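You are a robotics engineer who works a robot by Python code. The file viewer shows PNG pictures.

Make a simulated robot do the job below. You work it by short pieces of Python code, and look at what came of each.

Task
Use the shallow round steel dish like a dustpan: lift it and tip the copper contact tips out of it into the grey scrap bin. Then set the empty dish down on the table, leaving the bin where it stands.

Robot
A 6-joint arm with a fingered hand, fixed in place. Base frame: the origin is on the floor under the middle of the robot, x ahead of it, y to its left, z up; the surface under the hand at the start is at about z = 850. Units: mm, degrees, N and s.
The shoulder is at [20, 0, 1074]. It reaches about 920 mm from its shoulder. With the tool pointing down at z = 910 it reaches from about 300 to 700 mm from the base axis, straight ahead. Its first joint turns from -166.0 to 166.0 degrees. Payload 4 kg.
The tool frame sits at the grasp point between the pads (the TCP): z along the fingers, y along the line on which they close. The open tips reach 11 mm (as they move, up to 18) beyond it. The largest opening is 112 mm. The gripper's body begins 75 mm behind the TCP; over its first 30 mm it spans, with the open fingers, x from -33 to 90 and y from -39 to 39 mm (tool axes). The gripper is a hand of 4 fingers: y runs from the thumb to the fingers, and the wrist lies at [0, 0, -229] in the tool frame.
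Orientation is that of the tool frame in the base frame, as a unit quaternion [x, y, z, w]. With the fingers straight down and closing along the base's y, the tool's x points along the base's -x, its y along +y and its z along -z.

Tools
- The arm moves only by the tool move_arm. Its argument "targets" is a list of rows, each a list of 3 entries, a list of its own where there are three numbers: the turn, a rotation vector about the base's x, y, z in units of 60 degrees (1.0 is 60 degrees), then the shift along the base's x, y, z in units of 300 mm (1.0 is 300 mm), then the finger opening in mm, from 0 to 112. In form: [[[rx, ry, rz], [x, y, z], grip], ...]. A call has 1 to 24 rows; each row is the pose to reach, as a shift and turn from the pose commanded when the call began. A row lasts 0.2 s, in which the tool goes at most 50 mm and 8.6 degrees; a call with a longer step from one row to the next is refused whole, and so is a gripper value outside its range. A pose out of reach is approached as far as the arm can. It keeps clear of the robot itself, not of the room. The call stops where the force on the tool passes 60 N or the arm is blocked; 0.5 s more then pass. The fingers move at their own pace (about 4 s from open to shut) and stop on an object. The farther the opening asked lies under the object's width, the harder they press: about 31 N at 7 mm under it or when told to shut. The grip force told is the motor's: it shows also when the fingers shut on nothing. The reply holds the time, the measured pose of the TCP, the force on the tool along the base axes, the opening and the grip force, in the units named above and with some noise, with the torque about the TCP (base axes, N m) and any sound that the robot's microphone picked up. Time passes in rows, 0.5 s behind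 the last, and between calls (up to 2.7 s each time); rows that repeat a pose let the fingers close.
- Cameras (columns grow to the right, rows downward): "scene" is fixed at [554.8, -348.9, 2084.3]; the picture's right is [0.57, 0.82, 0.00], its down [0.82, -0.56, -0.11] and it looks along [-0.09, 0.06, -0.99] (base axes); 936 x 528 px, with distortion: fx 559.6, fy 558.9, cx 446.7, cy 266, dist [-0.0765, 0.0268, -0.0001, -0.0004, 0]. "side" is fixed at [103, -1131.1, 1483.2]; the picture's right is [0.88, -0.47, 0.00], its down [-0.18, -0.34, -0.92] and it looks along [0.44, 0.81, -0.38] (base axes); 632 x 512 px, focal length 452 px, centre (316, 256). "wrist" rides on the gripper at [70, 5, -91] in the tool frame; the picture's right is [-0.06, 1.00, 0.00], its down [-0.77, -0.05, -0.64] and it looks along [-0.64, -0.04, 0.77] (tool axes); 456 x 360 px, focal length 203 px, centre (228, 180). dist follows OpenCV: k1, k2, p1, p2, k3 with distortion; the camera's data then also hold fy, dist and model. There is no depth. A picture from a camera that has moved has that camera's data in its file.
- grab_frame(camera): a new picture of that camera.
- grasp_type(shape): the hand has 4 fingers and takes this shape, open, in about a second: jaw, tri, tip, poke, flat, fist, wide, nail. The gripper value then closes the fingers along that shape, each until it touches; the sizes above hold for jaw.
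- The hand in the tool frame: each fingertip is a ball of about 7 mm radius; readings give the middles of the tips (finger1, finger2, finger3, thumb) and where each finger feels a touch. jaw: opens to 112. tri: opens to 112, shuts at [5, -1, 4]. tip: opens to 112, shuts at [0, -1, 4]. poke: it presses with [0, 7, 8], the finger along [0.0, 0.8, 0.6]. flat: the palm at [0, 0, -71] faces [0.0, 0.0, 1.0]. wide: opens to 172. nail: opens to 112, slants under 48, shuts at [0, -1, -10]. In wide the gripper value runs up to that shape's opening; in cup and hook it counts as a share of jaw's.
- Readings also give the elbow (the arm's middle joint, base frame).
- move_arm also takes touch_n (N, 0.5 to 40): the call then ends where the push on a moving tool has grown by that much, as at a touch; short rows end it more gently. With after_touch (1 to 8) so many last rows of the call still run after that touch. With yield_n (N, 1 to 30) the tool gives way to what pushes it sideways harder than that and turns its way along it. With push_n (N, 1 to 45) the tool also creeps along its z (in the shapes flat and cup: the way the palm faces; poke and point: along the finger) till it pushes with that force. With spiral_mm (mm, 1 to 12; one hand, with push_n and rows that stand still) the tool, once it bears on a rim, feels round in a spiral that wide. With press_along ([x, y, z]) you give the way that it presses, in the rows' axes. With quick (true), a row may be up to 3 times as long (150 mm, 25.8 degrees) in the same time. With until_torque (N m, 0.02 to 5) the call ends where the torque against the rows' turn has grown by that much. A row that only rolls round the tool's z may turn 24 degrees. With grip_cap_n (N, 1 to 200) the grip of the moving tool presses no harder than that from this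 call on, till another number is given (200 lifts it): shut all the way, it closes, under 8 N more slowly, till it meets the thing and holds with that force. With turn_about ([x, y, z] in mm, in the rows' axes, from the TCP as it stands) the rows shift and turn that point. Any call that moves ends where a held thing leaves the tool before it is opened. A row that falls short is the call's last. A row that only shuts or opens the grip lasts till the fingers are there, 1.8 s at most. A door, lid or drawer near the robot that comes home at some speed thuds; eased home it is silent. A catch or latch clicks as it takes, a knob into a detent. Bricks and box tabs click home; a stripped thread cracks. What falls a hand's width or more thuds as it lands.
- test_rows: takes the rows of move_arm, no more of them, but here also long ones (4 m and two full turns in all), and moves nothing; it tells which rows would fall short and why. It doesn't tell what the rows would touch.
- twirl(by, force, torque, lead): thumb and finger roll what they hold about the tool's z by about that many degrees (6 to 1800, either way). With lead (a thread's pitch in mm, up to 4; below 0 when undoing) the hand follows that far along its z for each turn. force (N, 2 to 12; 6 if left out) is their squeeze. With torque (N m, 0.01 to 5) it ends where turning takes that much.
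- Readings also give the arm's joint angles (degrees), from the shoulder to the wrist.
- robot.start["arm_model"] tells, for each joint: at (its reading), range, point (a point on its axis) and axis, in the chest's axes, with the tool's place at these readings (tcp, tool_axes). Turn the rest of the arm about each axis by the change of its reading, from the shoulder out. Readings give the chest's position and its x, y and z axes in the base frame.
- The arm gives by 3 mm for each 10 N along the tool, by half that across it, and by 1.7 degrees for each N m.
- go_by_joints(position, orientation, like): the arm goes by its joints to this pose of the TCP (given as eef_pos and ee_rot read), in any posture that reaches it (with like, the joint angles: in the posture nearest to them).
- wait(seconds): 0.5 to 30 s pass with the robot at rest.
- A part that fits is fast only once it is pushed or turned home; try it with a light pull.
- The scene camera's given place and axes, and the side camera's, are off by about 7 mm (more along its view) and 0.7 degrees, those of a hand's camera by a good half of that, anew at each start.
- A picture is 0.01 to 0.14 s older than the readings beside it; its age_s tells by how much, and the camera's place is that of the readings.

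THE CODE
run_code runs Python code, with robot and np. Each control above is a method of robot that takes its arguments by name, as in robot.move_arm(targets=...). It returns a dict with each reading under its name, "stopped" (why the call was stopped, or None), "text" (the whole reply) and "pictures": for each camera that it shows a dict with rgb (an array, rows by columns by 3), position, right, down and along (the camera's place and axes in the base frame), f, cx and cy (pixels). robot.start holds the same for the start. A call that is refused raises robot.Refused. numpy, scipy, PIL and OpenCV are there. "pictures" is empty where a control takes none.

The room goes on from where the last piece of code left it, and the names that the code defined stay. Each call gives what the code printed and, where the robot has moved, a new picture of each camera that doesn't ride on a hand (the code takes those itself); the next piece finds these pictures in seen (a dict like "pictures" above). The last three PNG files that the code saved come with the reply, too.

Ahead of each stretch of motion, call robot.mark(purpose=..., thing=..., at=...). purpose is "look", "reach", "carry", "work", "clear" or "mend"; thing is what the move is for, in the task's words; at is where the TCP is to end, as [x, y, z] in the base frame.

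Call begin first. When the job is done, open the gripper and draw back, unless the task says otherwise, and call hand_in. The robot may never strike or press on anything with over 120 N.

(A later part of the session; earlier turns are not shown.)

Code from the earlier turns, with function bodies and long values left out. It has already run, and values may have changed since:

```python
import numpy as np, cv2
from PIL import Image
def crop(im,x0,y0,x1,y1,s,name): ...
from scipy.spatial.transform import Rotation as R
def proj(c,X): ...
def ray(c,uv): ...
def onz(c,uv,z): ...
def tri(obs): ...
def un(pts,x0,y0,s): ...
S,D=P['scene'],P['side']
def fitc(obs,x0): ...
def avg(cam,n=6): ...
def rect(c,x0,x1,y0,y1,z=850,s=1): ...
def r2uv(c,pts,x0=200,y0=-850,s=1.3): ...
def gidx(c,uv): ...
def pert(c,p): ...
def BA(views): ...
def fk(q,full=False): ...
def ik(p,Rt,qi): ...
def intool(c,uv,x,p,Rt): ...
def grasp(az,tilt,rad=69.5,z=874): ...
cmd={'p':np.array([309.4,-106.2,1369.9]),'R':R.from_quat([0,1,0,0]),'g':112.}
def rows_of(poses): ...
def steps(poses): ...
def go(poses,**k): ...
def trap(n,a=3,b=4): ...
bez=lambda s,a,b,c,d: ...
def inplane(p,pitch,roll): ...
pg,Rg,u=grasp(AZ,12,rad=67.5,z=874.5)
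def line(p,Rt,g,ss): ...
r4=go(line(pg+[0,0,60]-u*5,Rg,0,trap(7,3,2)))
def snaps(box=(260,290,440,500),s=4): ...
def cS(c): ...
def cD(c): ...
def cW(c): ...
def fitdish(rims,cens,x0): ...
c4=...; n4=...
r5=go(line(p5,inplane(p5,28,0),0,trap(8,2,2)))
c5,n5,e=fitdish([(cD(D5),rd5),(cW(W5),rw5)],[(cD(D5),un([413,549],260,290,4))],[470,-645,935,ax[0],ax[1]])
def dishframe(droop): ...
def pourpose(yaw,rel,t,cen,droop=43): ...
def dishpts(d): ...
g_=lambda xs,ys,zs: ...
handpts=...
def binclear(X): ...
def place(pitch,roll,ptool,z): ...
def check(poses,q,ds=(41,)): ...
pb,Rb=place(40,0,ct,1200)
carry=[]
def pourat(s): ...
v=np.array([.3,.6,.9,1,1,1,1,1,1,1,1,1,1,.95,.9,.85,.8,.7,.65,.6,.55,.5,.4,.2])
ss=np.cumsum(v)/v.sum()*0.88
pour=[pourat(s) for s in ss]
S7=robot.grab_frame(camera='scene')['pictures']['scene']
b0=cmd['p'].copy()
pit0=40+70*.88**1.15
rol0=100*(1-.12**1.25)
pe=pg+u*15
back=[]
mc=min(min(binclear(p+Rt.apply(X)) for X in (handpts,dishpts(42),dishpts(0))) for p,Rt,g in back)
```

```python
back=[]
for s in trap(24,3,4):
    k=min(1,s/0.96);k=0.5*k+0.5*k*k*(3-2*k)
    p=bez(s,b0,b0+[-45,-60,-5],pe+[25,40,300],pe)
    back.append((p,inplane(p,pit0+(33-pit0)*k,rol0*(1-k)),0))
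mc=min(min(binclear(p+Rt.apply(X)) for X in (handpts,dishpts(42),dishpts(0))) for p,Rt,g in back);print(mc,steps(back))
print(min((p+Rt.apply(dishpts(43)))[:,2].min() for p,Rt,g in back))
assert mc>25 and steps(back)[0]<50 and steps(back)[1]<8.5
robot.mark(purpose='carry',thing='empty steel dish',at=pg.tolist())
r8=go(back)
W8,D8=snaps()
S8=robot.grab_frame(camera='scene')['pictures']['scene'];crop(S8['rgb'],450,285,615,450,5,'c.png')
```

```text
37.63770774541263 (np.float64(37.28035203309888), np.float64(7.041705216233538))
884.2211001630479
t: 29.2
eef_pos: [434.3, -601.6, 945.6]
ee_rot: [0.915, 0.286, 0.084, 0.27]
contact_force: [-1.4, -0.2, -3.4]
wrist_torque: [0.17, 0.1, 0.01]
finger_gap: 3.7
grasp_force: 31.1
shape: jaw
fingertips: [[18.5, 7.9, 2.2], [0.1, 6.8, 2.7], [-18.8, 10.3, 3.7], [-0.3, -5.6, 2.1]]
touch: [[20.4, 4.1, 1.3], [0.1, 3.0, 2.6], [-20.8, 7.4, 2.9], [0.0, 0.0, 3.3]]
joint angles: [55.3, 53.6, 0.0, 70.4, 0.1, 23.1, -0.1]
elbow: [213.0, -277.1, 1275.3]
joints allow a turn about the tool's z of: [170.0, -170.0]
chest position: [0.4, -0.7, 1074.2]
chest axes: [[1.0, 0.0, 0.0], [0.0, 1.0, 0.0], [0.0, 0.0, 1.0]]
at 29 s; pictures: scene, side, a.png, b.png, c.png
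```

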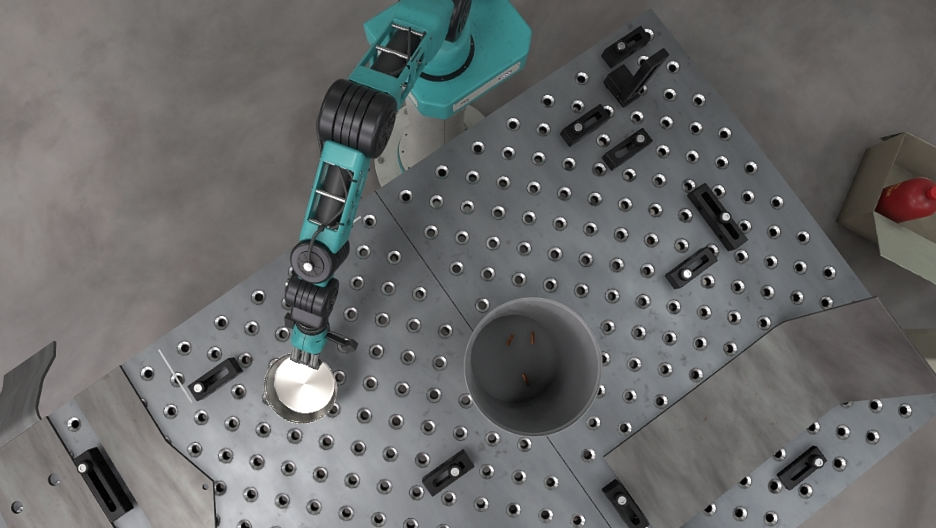

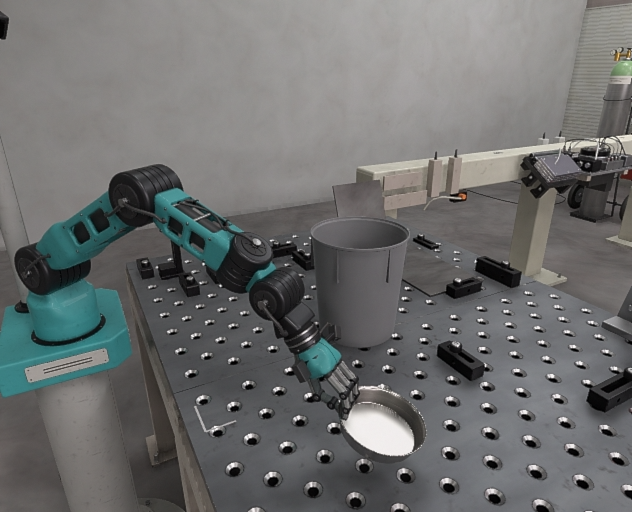

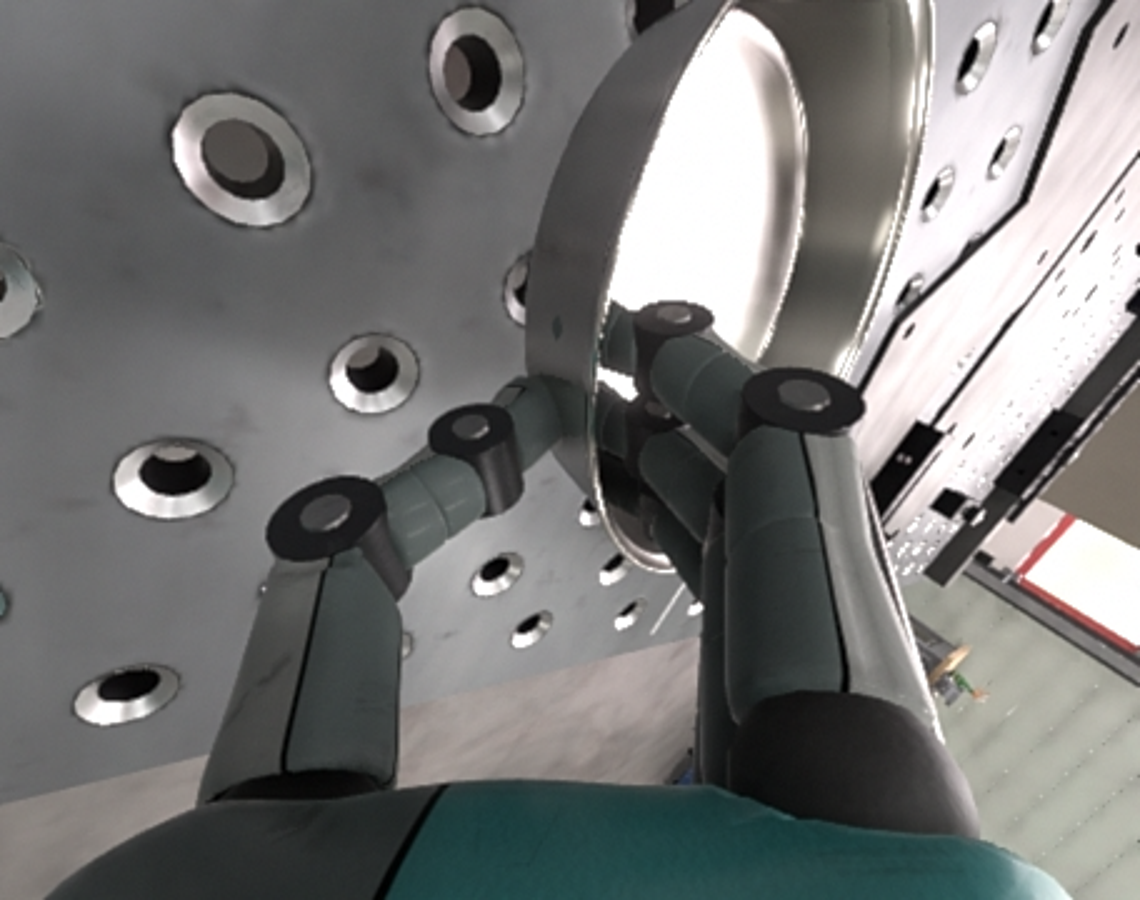

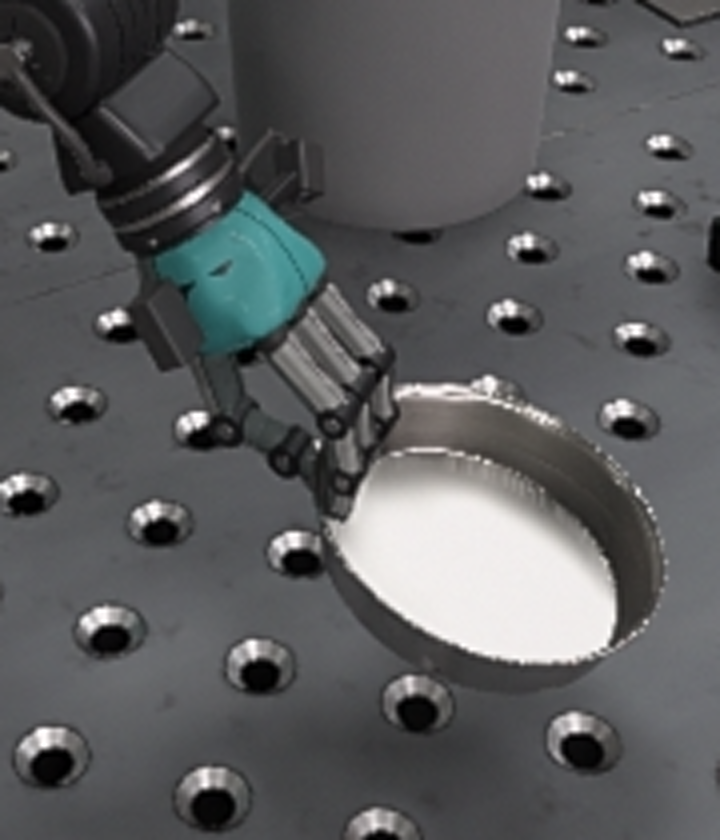

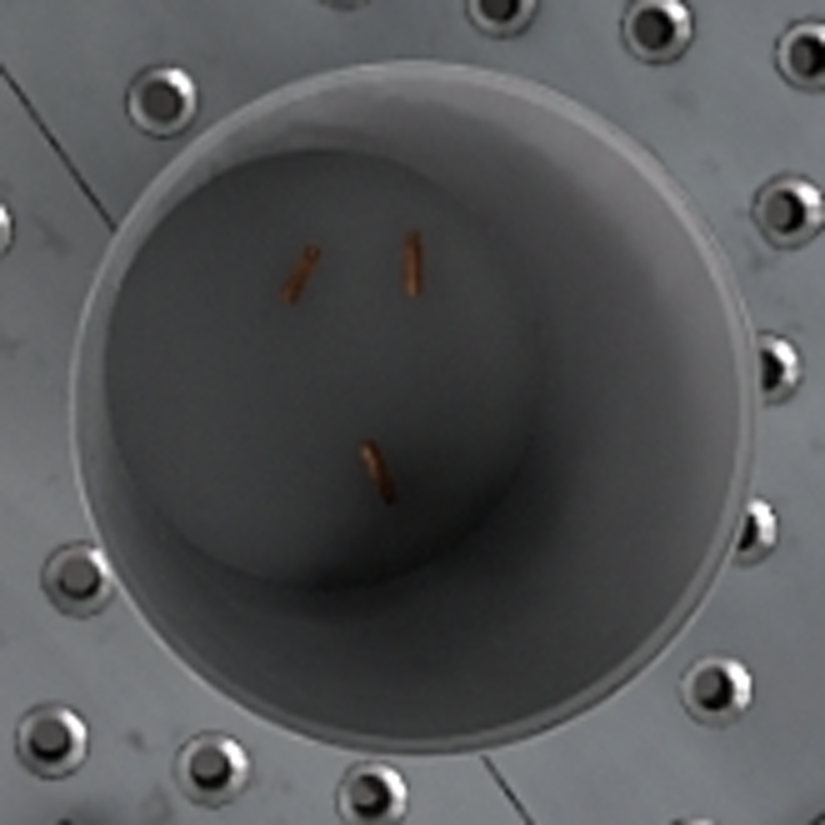

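```python
rd8=un([(410,385),(480,390),(550,415),(620,470),(665,560),(650,620),(600,655),(530,664),(460,650),(390,605),(345,555)],260,290,4)
rw8=un([(728,0),(675,90),(632,200),(603,310),(591,430),(598,510),(635,562),(858,360),(900,240),(928,120),(936,30)],0,0,2.5)
ax8=np.cross([0,0,1],u)*np.radians(12)
c8,n8,e=fitdish([(cD(D8),rd8),(cW(W8),rw8)],[],[476,-660,945,ax8[0],ax8[1]])
print(c8,n8,np.degrees(np.arccos(n8[2])),e)
for c_,n_,r_ in ((c4,n4,r4),(c5,n5,r5),(c8,n8,r8)):
    piv=np.array(r_['eef_pos'])+R.from_quat(r_['ee_rot']).apply([0,3,3]);d=piv-c_;print('pinch depth',d@n_,'radius',np.linalg.norm(d-(d@n_)*n_))
d=pg+Rg.apply([0,3,3])-[466.4,-644.5,890];print(d[2],np.linalg.norm(d[:2]))
```

```text
[ 478.43 -655.81  946.72] [ 0.16 -0.14  0.98] 12.099742840523854 [0.1 0.1 0.1 0.2 0.  0.2 0.2 0.5 1.  0.3 1.  0.1 0.5 0.3 0.4 0.5 1.  0.2 0.9 0.5 0.3 0.4]
pinch depth -18.134001264520652 radius 66.63592245969731
pinch depth -17.562736085531505 radius 64.63278718102289
pinch depth -15.599655698507073 radius 63.920393067735596
-17.810707729748174 65.39971365161588
at 29 s; pictures: none, as the robot has not moved
```

```python
base=pg+u*15
plan=[(938,0,33),(926,0,33),(914,0,33),(905,0,32),(898,-.5,31),(892,-2,29),(887,-3.5,26.5),(883,-5,24),(880,-6,22),(878,-6.6,20),(876.7,-7,18.7),(876,-7,18)]
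dn=[]
for i,(z,d,pt) in enumerate(plan):
    p=base+u*d;p[2]=z;dn.append((p,R.from_rotvec(u*np.radians(2*min(1,(i+1)/5)))*inplane(p,pt,0),0))
robot.mark(purpose='carry',thing='empty steel dish',at=dn[-1][0].tolist())
r9=go(dn,touch_n=7)
W9,D9=snaps()
```

```text
t: 32.9
eef_pos: [431.3, -594.8, 877.0]
ee_rot: [0.943, 0.293, 0.061, 0.146]
contact_force: [0.6, -0.5, -1.3]
wrist_torque: [0.03, -0.03, 0.02]
finger_gap: 3.5
grasp_force: 31.1
shape: jaw
fingertips: [[18.6, 6.0, 2.6], [-1.0, 4.6, 3.1], [-19.2, 8.0, 2.8], [-0.3, -7.3, 3.1]]
touch: [[21.5, 2.8, 2.8], [-0.6, 0.3, 2.9], [-21.2, 4.9, 3.2], [-0.1, -2.2, 3.0]]
joint angles: [56.3, 65.2, 0.0, 52.8, -2.7, 43.8, 1.4]
elbow: [224.8, -306.6, 1202.0]
joints allow a turn about the tool's z of: [170.0, -170.0]
chest position: [0.4, -0.6, 1074.2]
chest axes: [[1.0, 0.0, 0.0], [0.0, 1.0, 0.0], [0.0, 0.0, 1.0]]
at 33 s; pictures: scene, side, a.png, b.png
```

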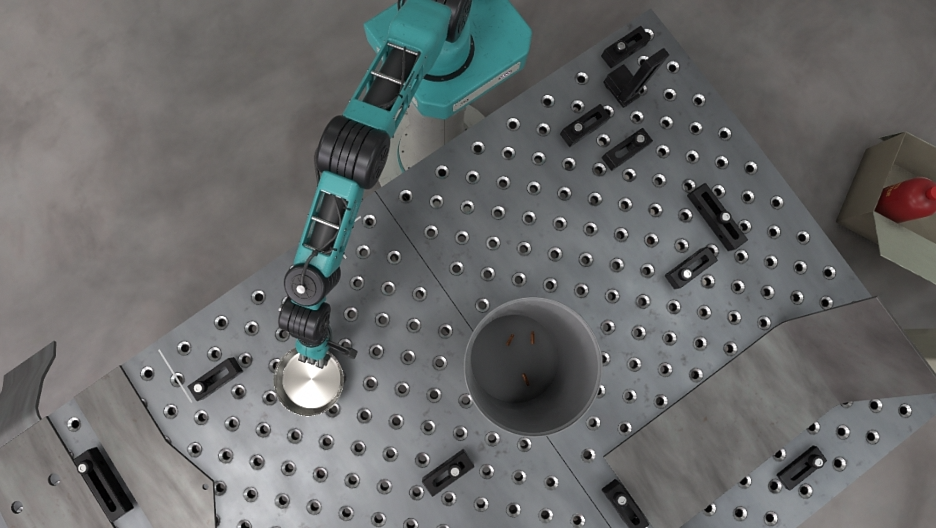

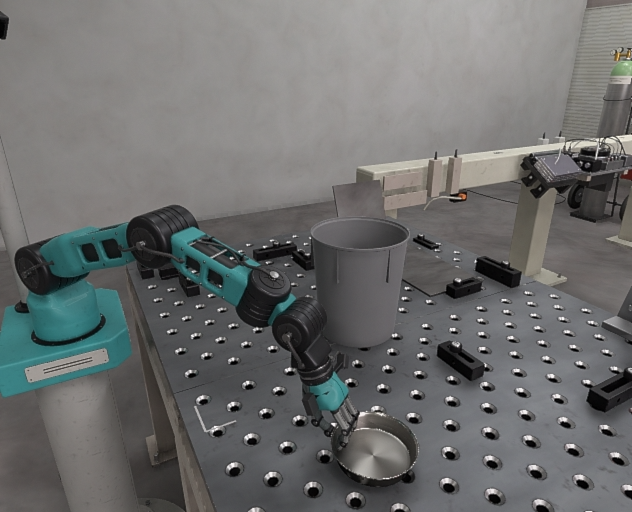

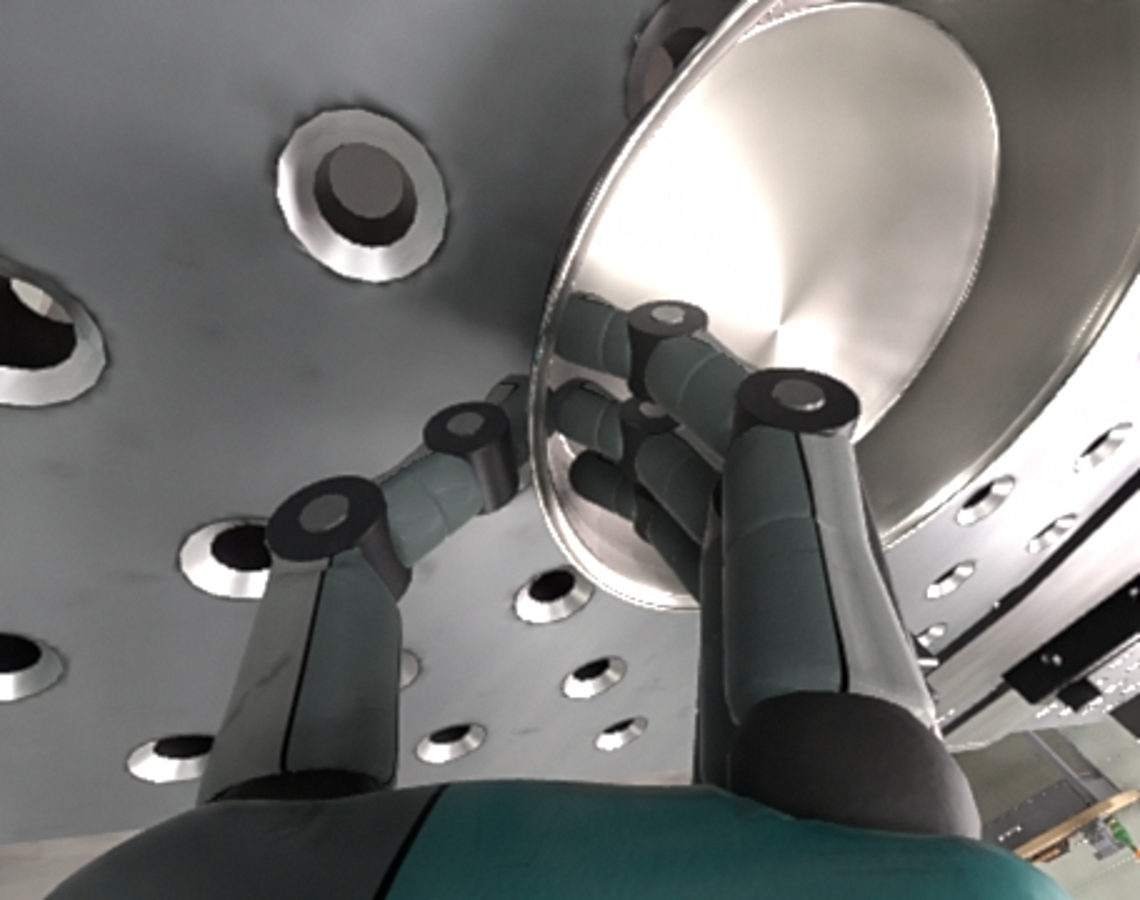

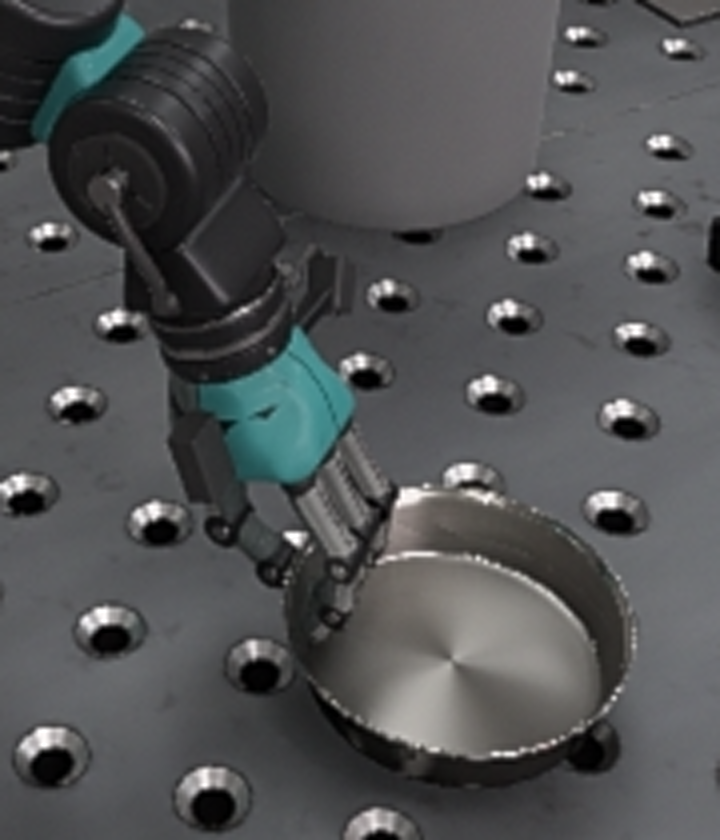

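```python
rd9=un([(420,487),(500,497),(570,535),(620,590),(636,650),(620,700),(570,740),(490,758),(420,752),(350,720),(305,665),(285,600)],260,290,4)
rw9=un([(742,0),(650,110),(590,200),(548,300),(529,410),(538,510),(575,575),(660,610),(900,540),(1020,440),(1130,290)],0,0,2.5)
c9,n9,e=fitdish([(cD(D9),rd9),(cW(W9),rw9)],[(cD(D9),un([453,662],260,290,4)),(cW(W9),un([778,328],0,0,2.5))],[470,-650,891,.01,.01])
tl=np.degrees(np.arccos(n9[2]));print(c9,n9,tl,e)
assert tl<2.5
pr=cmd['p']+[0,0,-1];Rr=cmd['R'];zr=Rr.apply([0,0,1])
pend=pr-zr*190
robot.mark(purpose='clear',thing='empty steel dish',at=pend.tolist())
out=[(pr,Rr,10),(pr,Rr,28)]+[(pr-zr*190*s,Rr,28 if s*190<40 else 28+(60-28)*(s*190-40)/150) for s in trap(10,3,3)]
print(steps(out))
r10=go(out)
W10,D10=snaps()
S10=robot.grab_frame(camera='scene')['pictures']['scene']
Image.fromarray(np.clip(np.abs(S10['rgb'].astype(int)-S['rgb'])*3,0,255).astype(np.uint8)).save('c.png')
```

```text
[ 470.64 -647.92  890.22] [ 0.02 -0.01  1.  ] 0.9399996459508745 [ 0.3  0.   0.9  0.4  0.8  1.6  1.2  0.8  1.2  0.9  1.   0.8  1.2  0.7  0.3  0.2  0.9  0.7  2.4  0.2  0.3  0.8  0.5 -0.7 -0.4  0.   0.9]
(np.float64(27.142857142857146), np.float64(0.0))
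t: 36.6
eef_pos: [393.3, -550.1, 1055.3]
ee_rot: [0.943, 0.293, 0.061, 0.147]
contact_force: [-0.1, -0.3, 0.5]
wrist_torque: [0.02, 0.01, 0.01]
finger_gap: 58.3
grasp_force: 0.2
shape: jaw
fingertips: [[18.4, 35.5, 4.1], [-0.2, 37.1, 4.2], [-19.3, 35.7, 5.0], [0.0, -38.2, 2.9]]
joint angles: [57.1, 43.6, 0.0, 64.2, -3.7, 54.0, 1.8]
elbow: [180.4, -249.7, 1328.7]
joints allow a turn about the tool's z of: [170.0, -170.0]
chest position: [0.4, -0.6, 1074.2]
chest axes: [[1.0, 0.0, 0.0], [0.0, 1.0, 0.0], [0.0, 0.0, 1.0]]
at 37 s; pictures: scene, side, a.png, b.png, c.png
```

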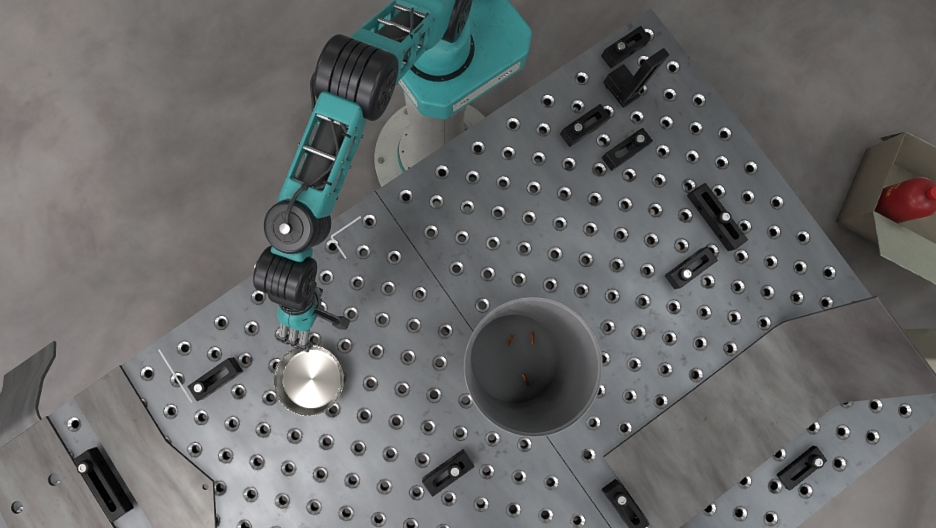

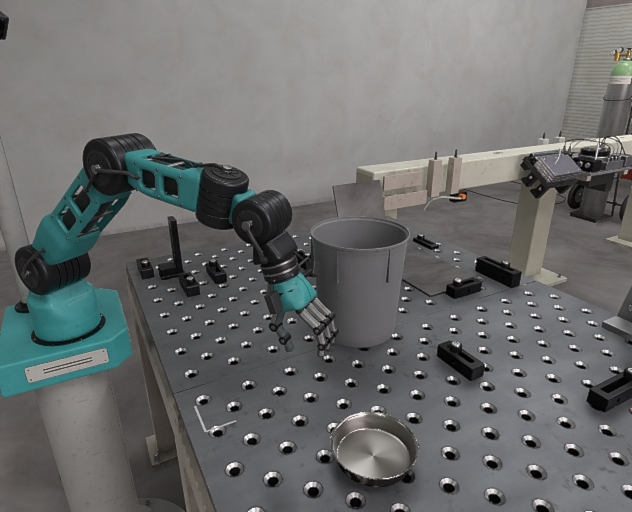

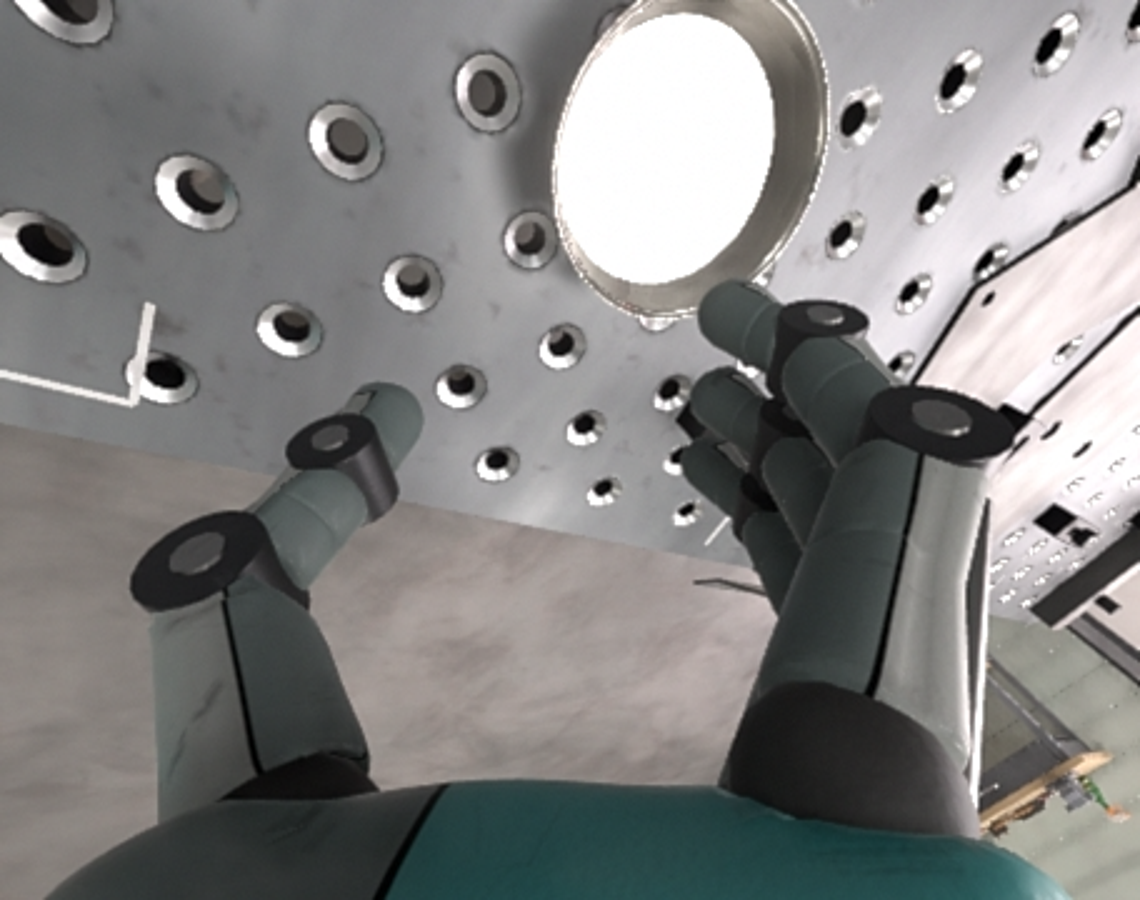

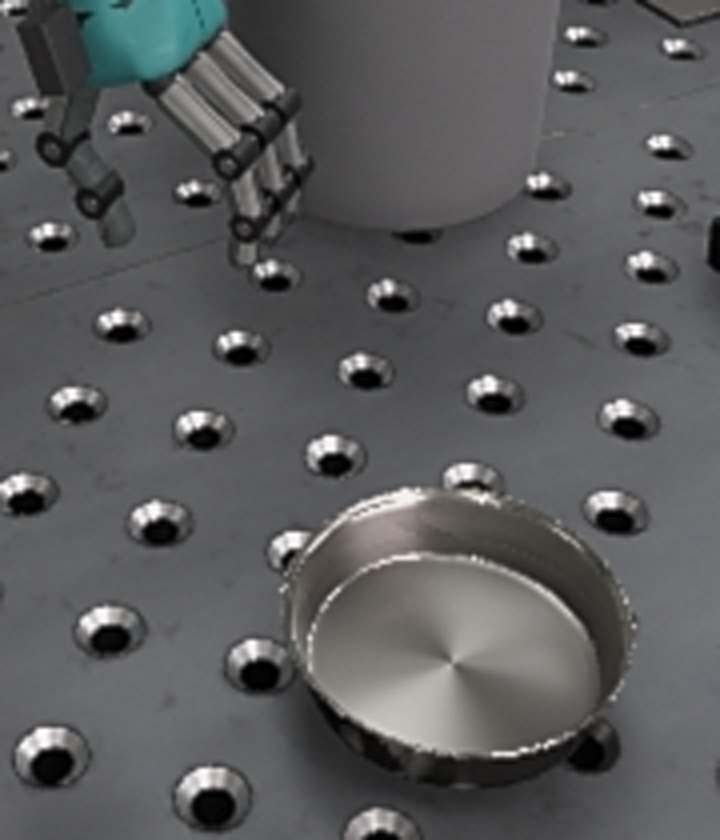

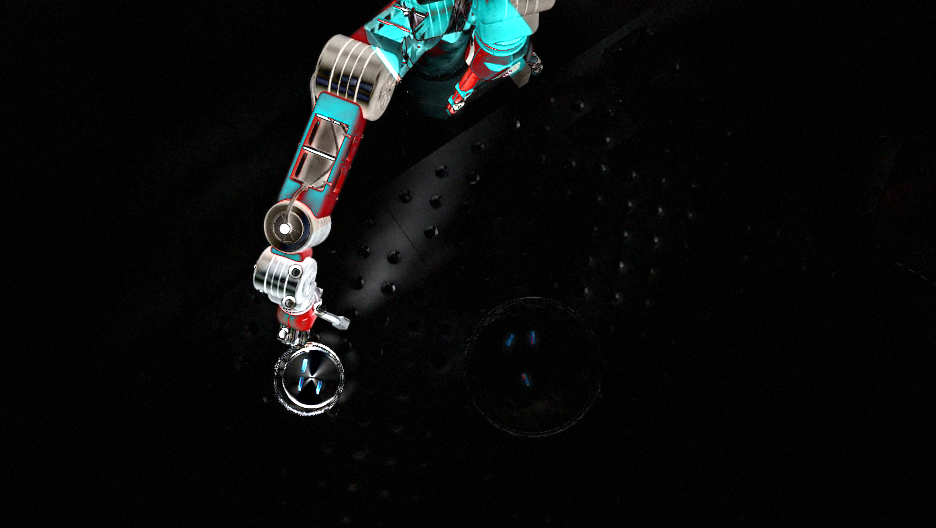

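Request:
hand_in()

```text
Handed in.
```

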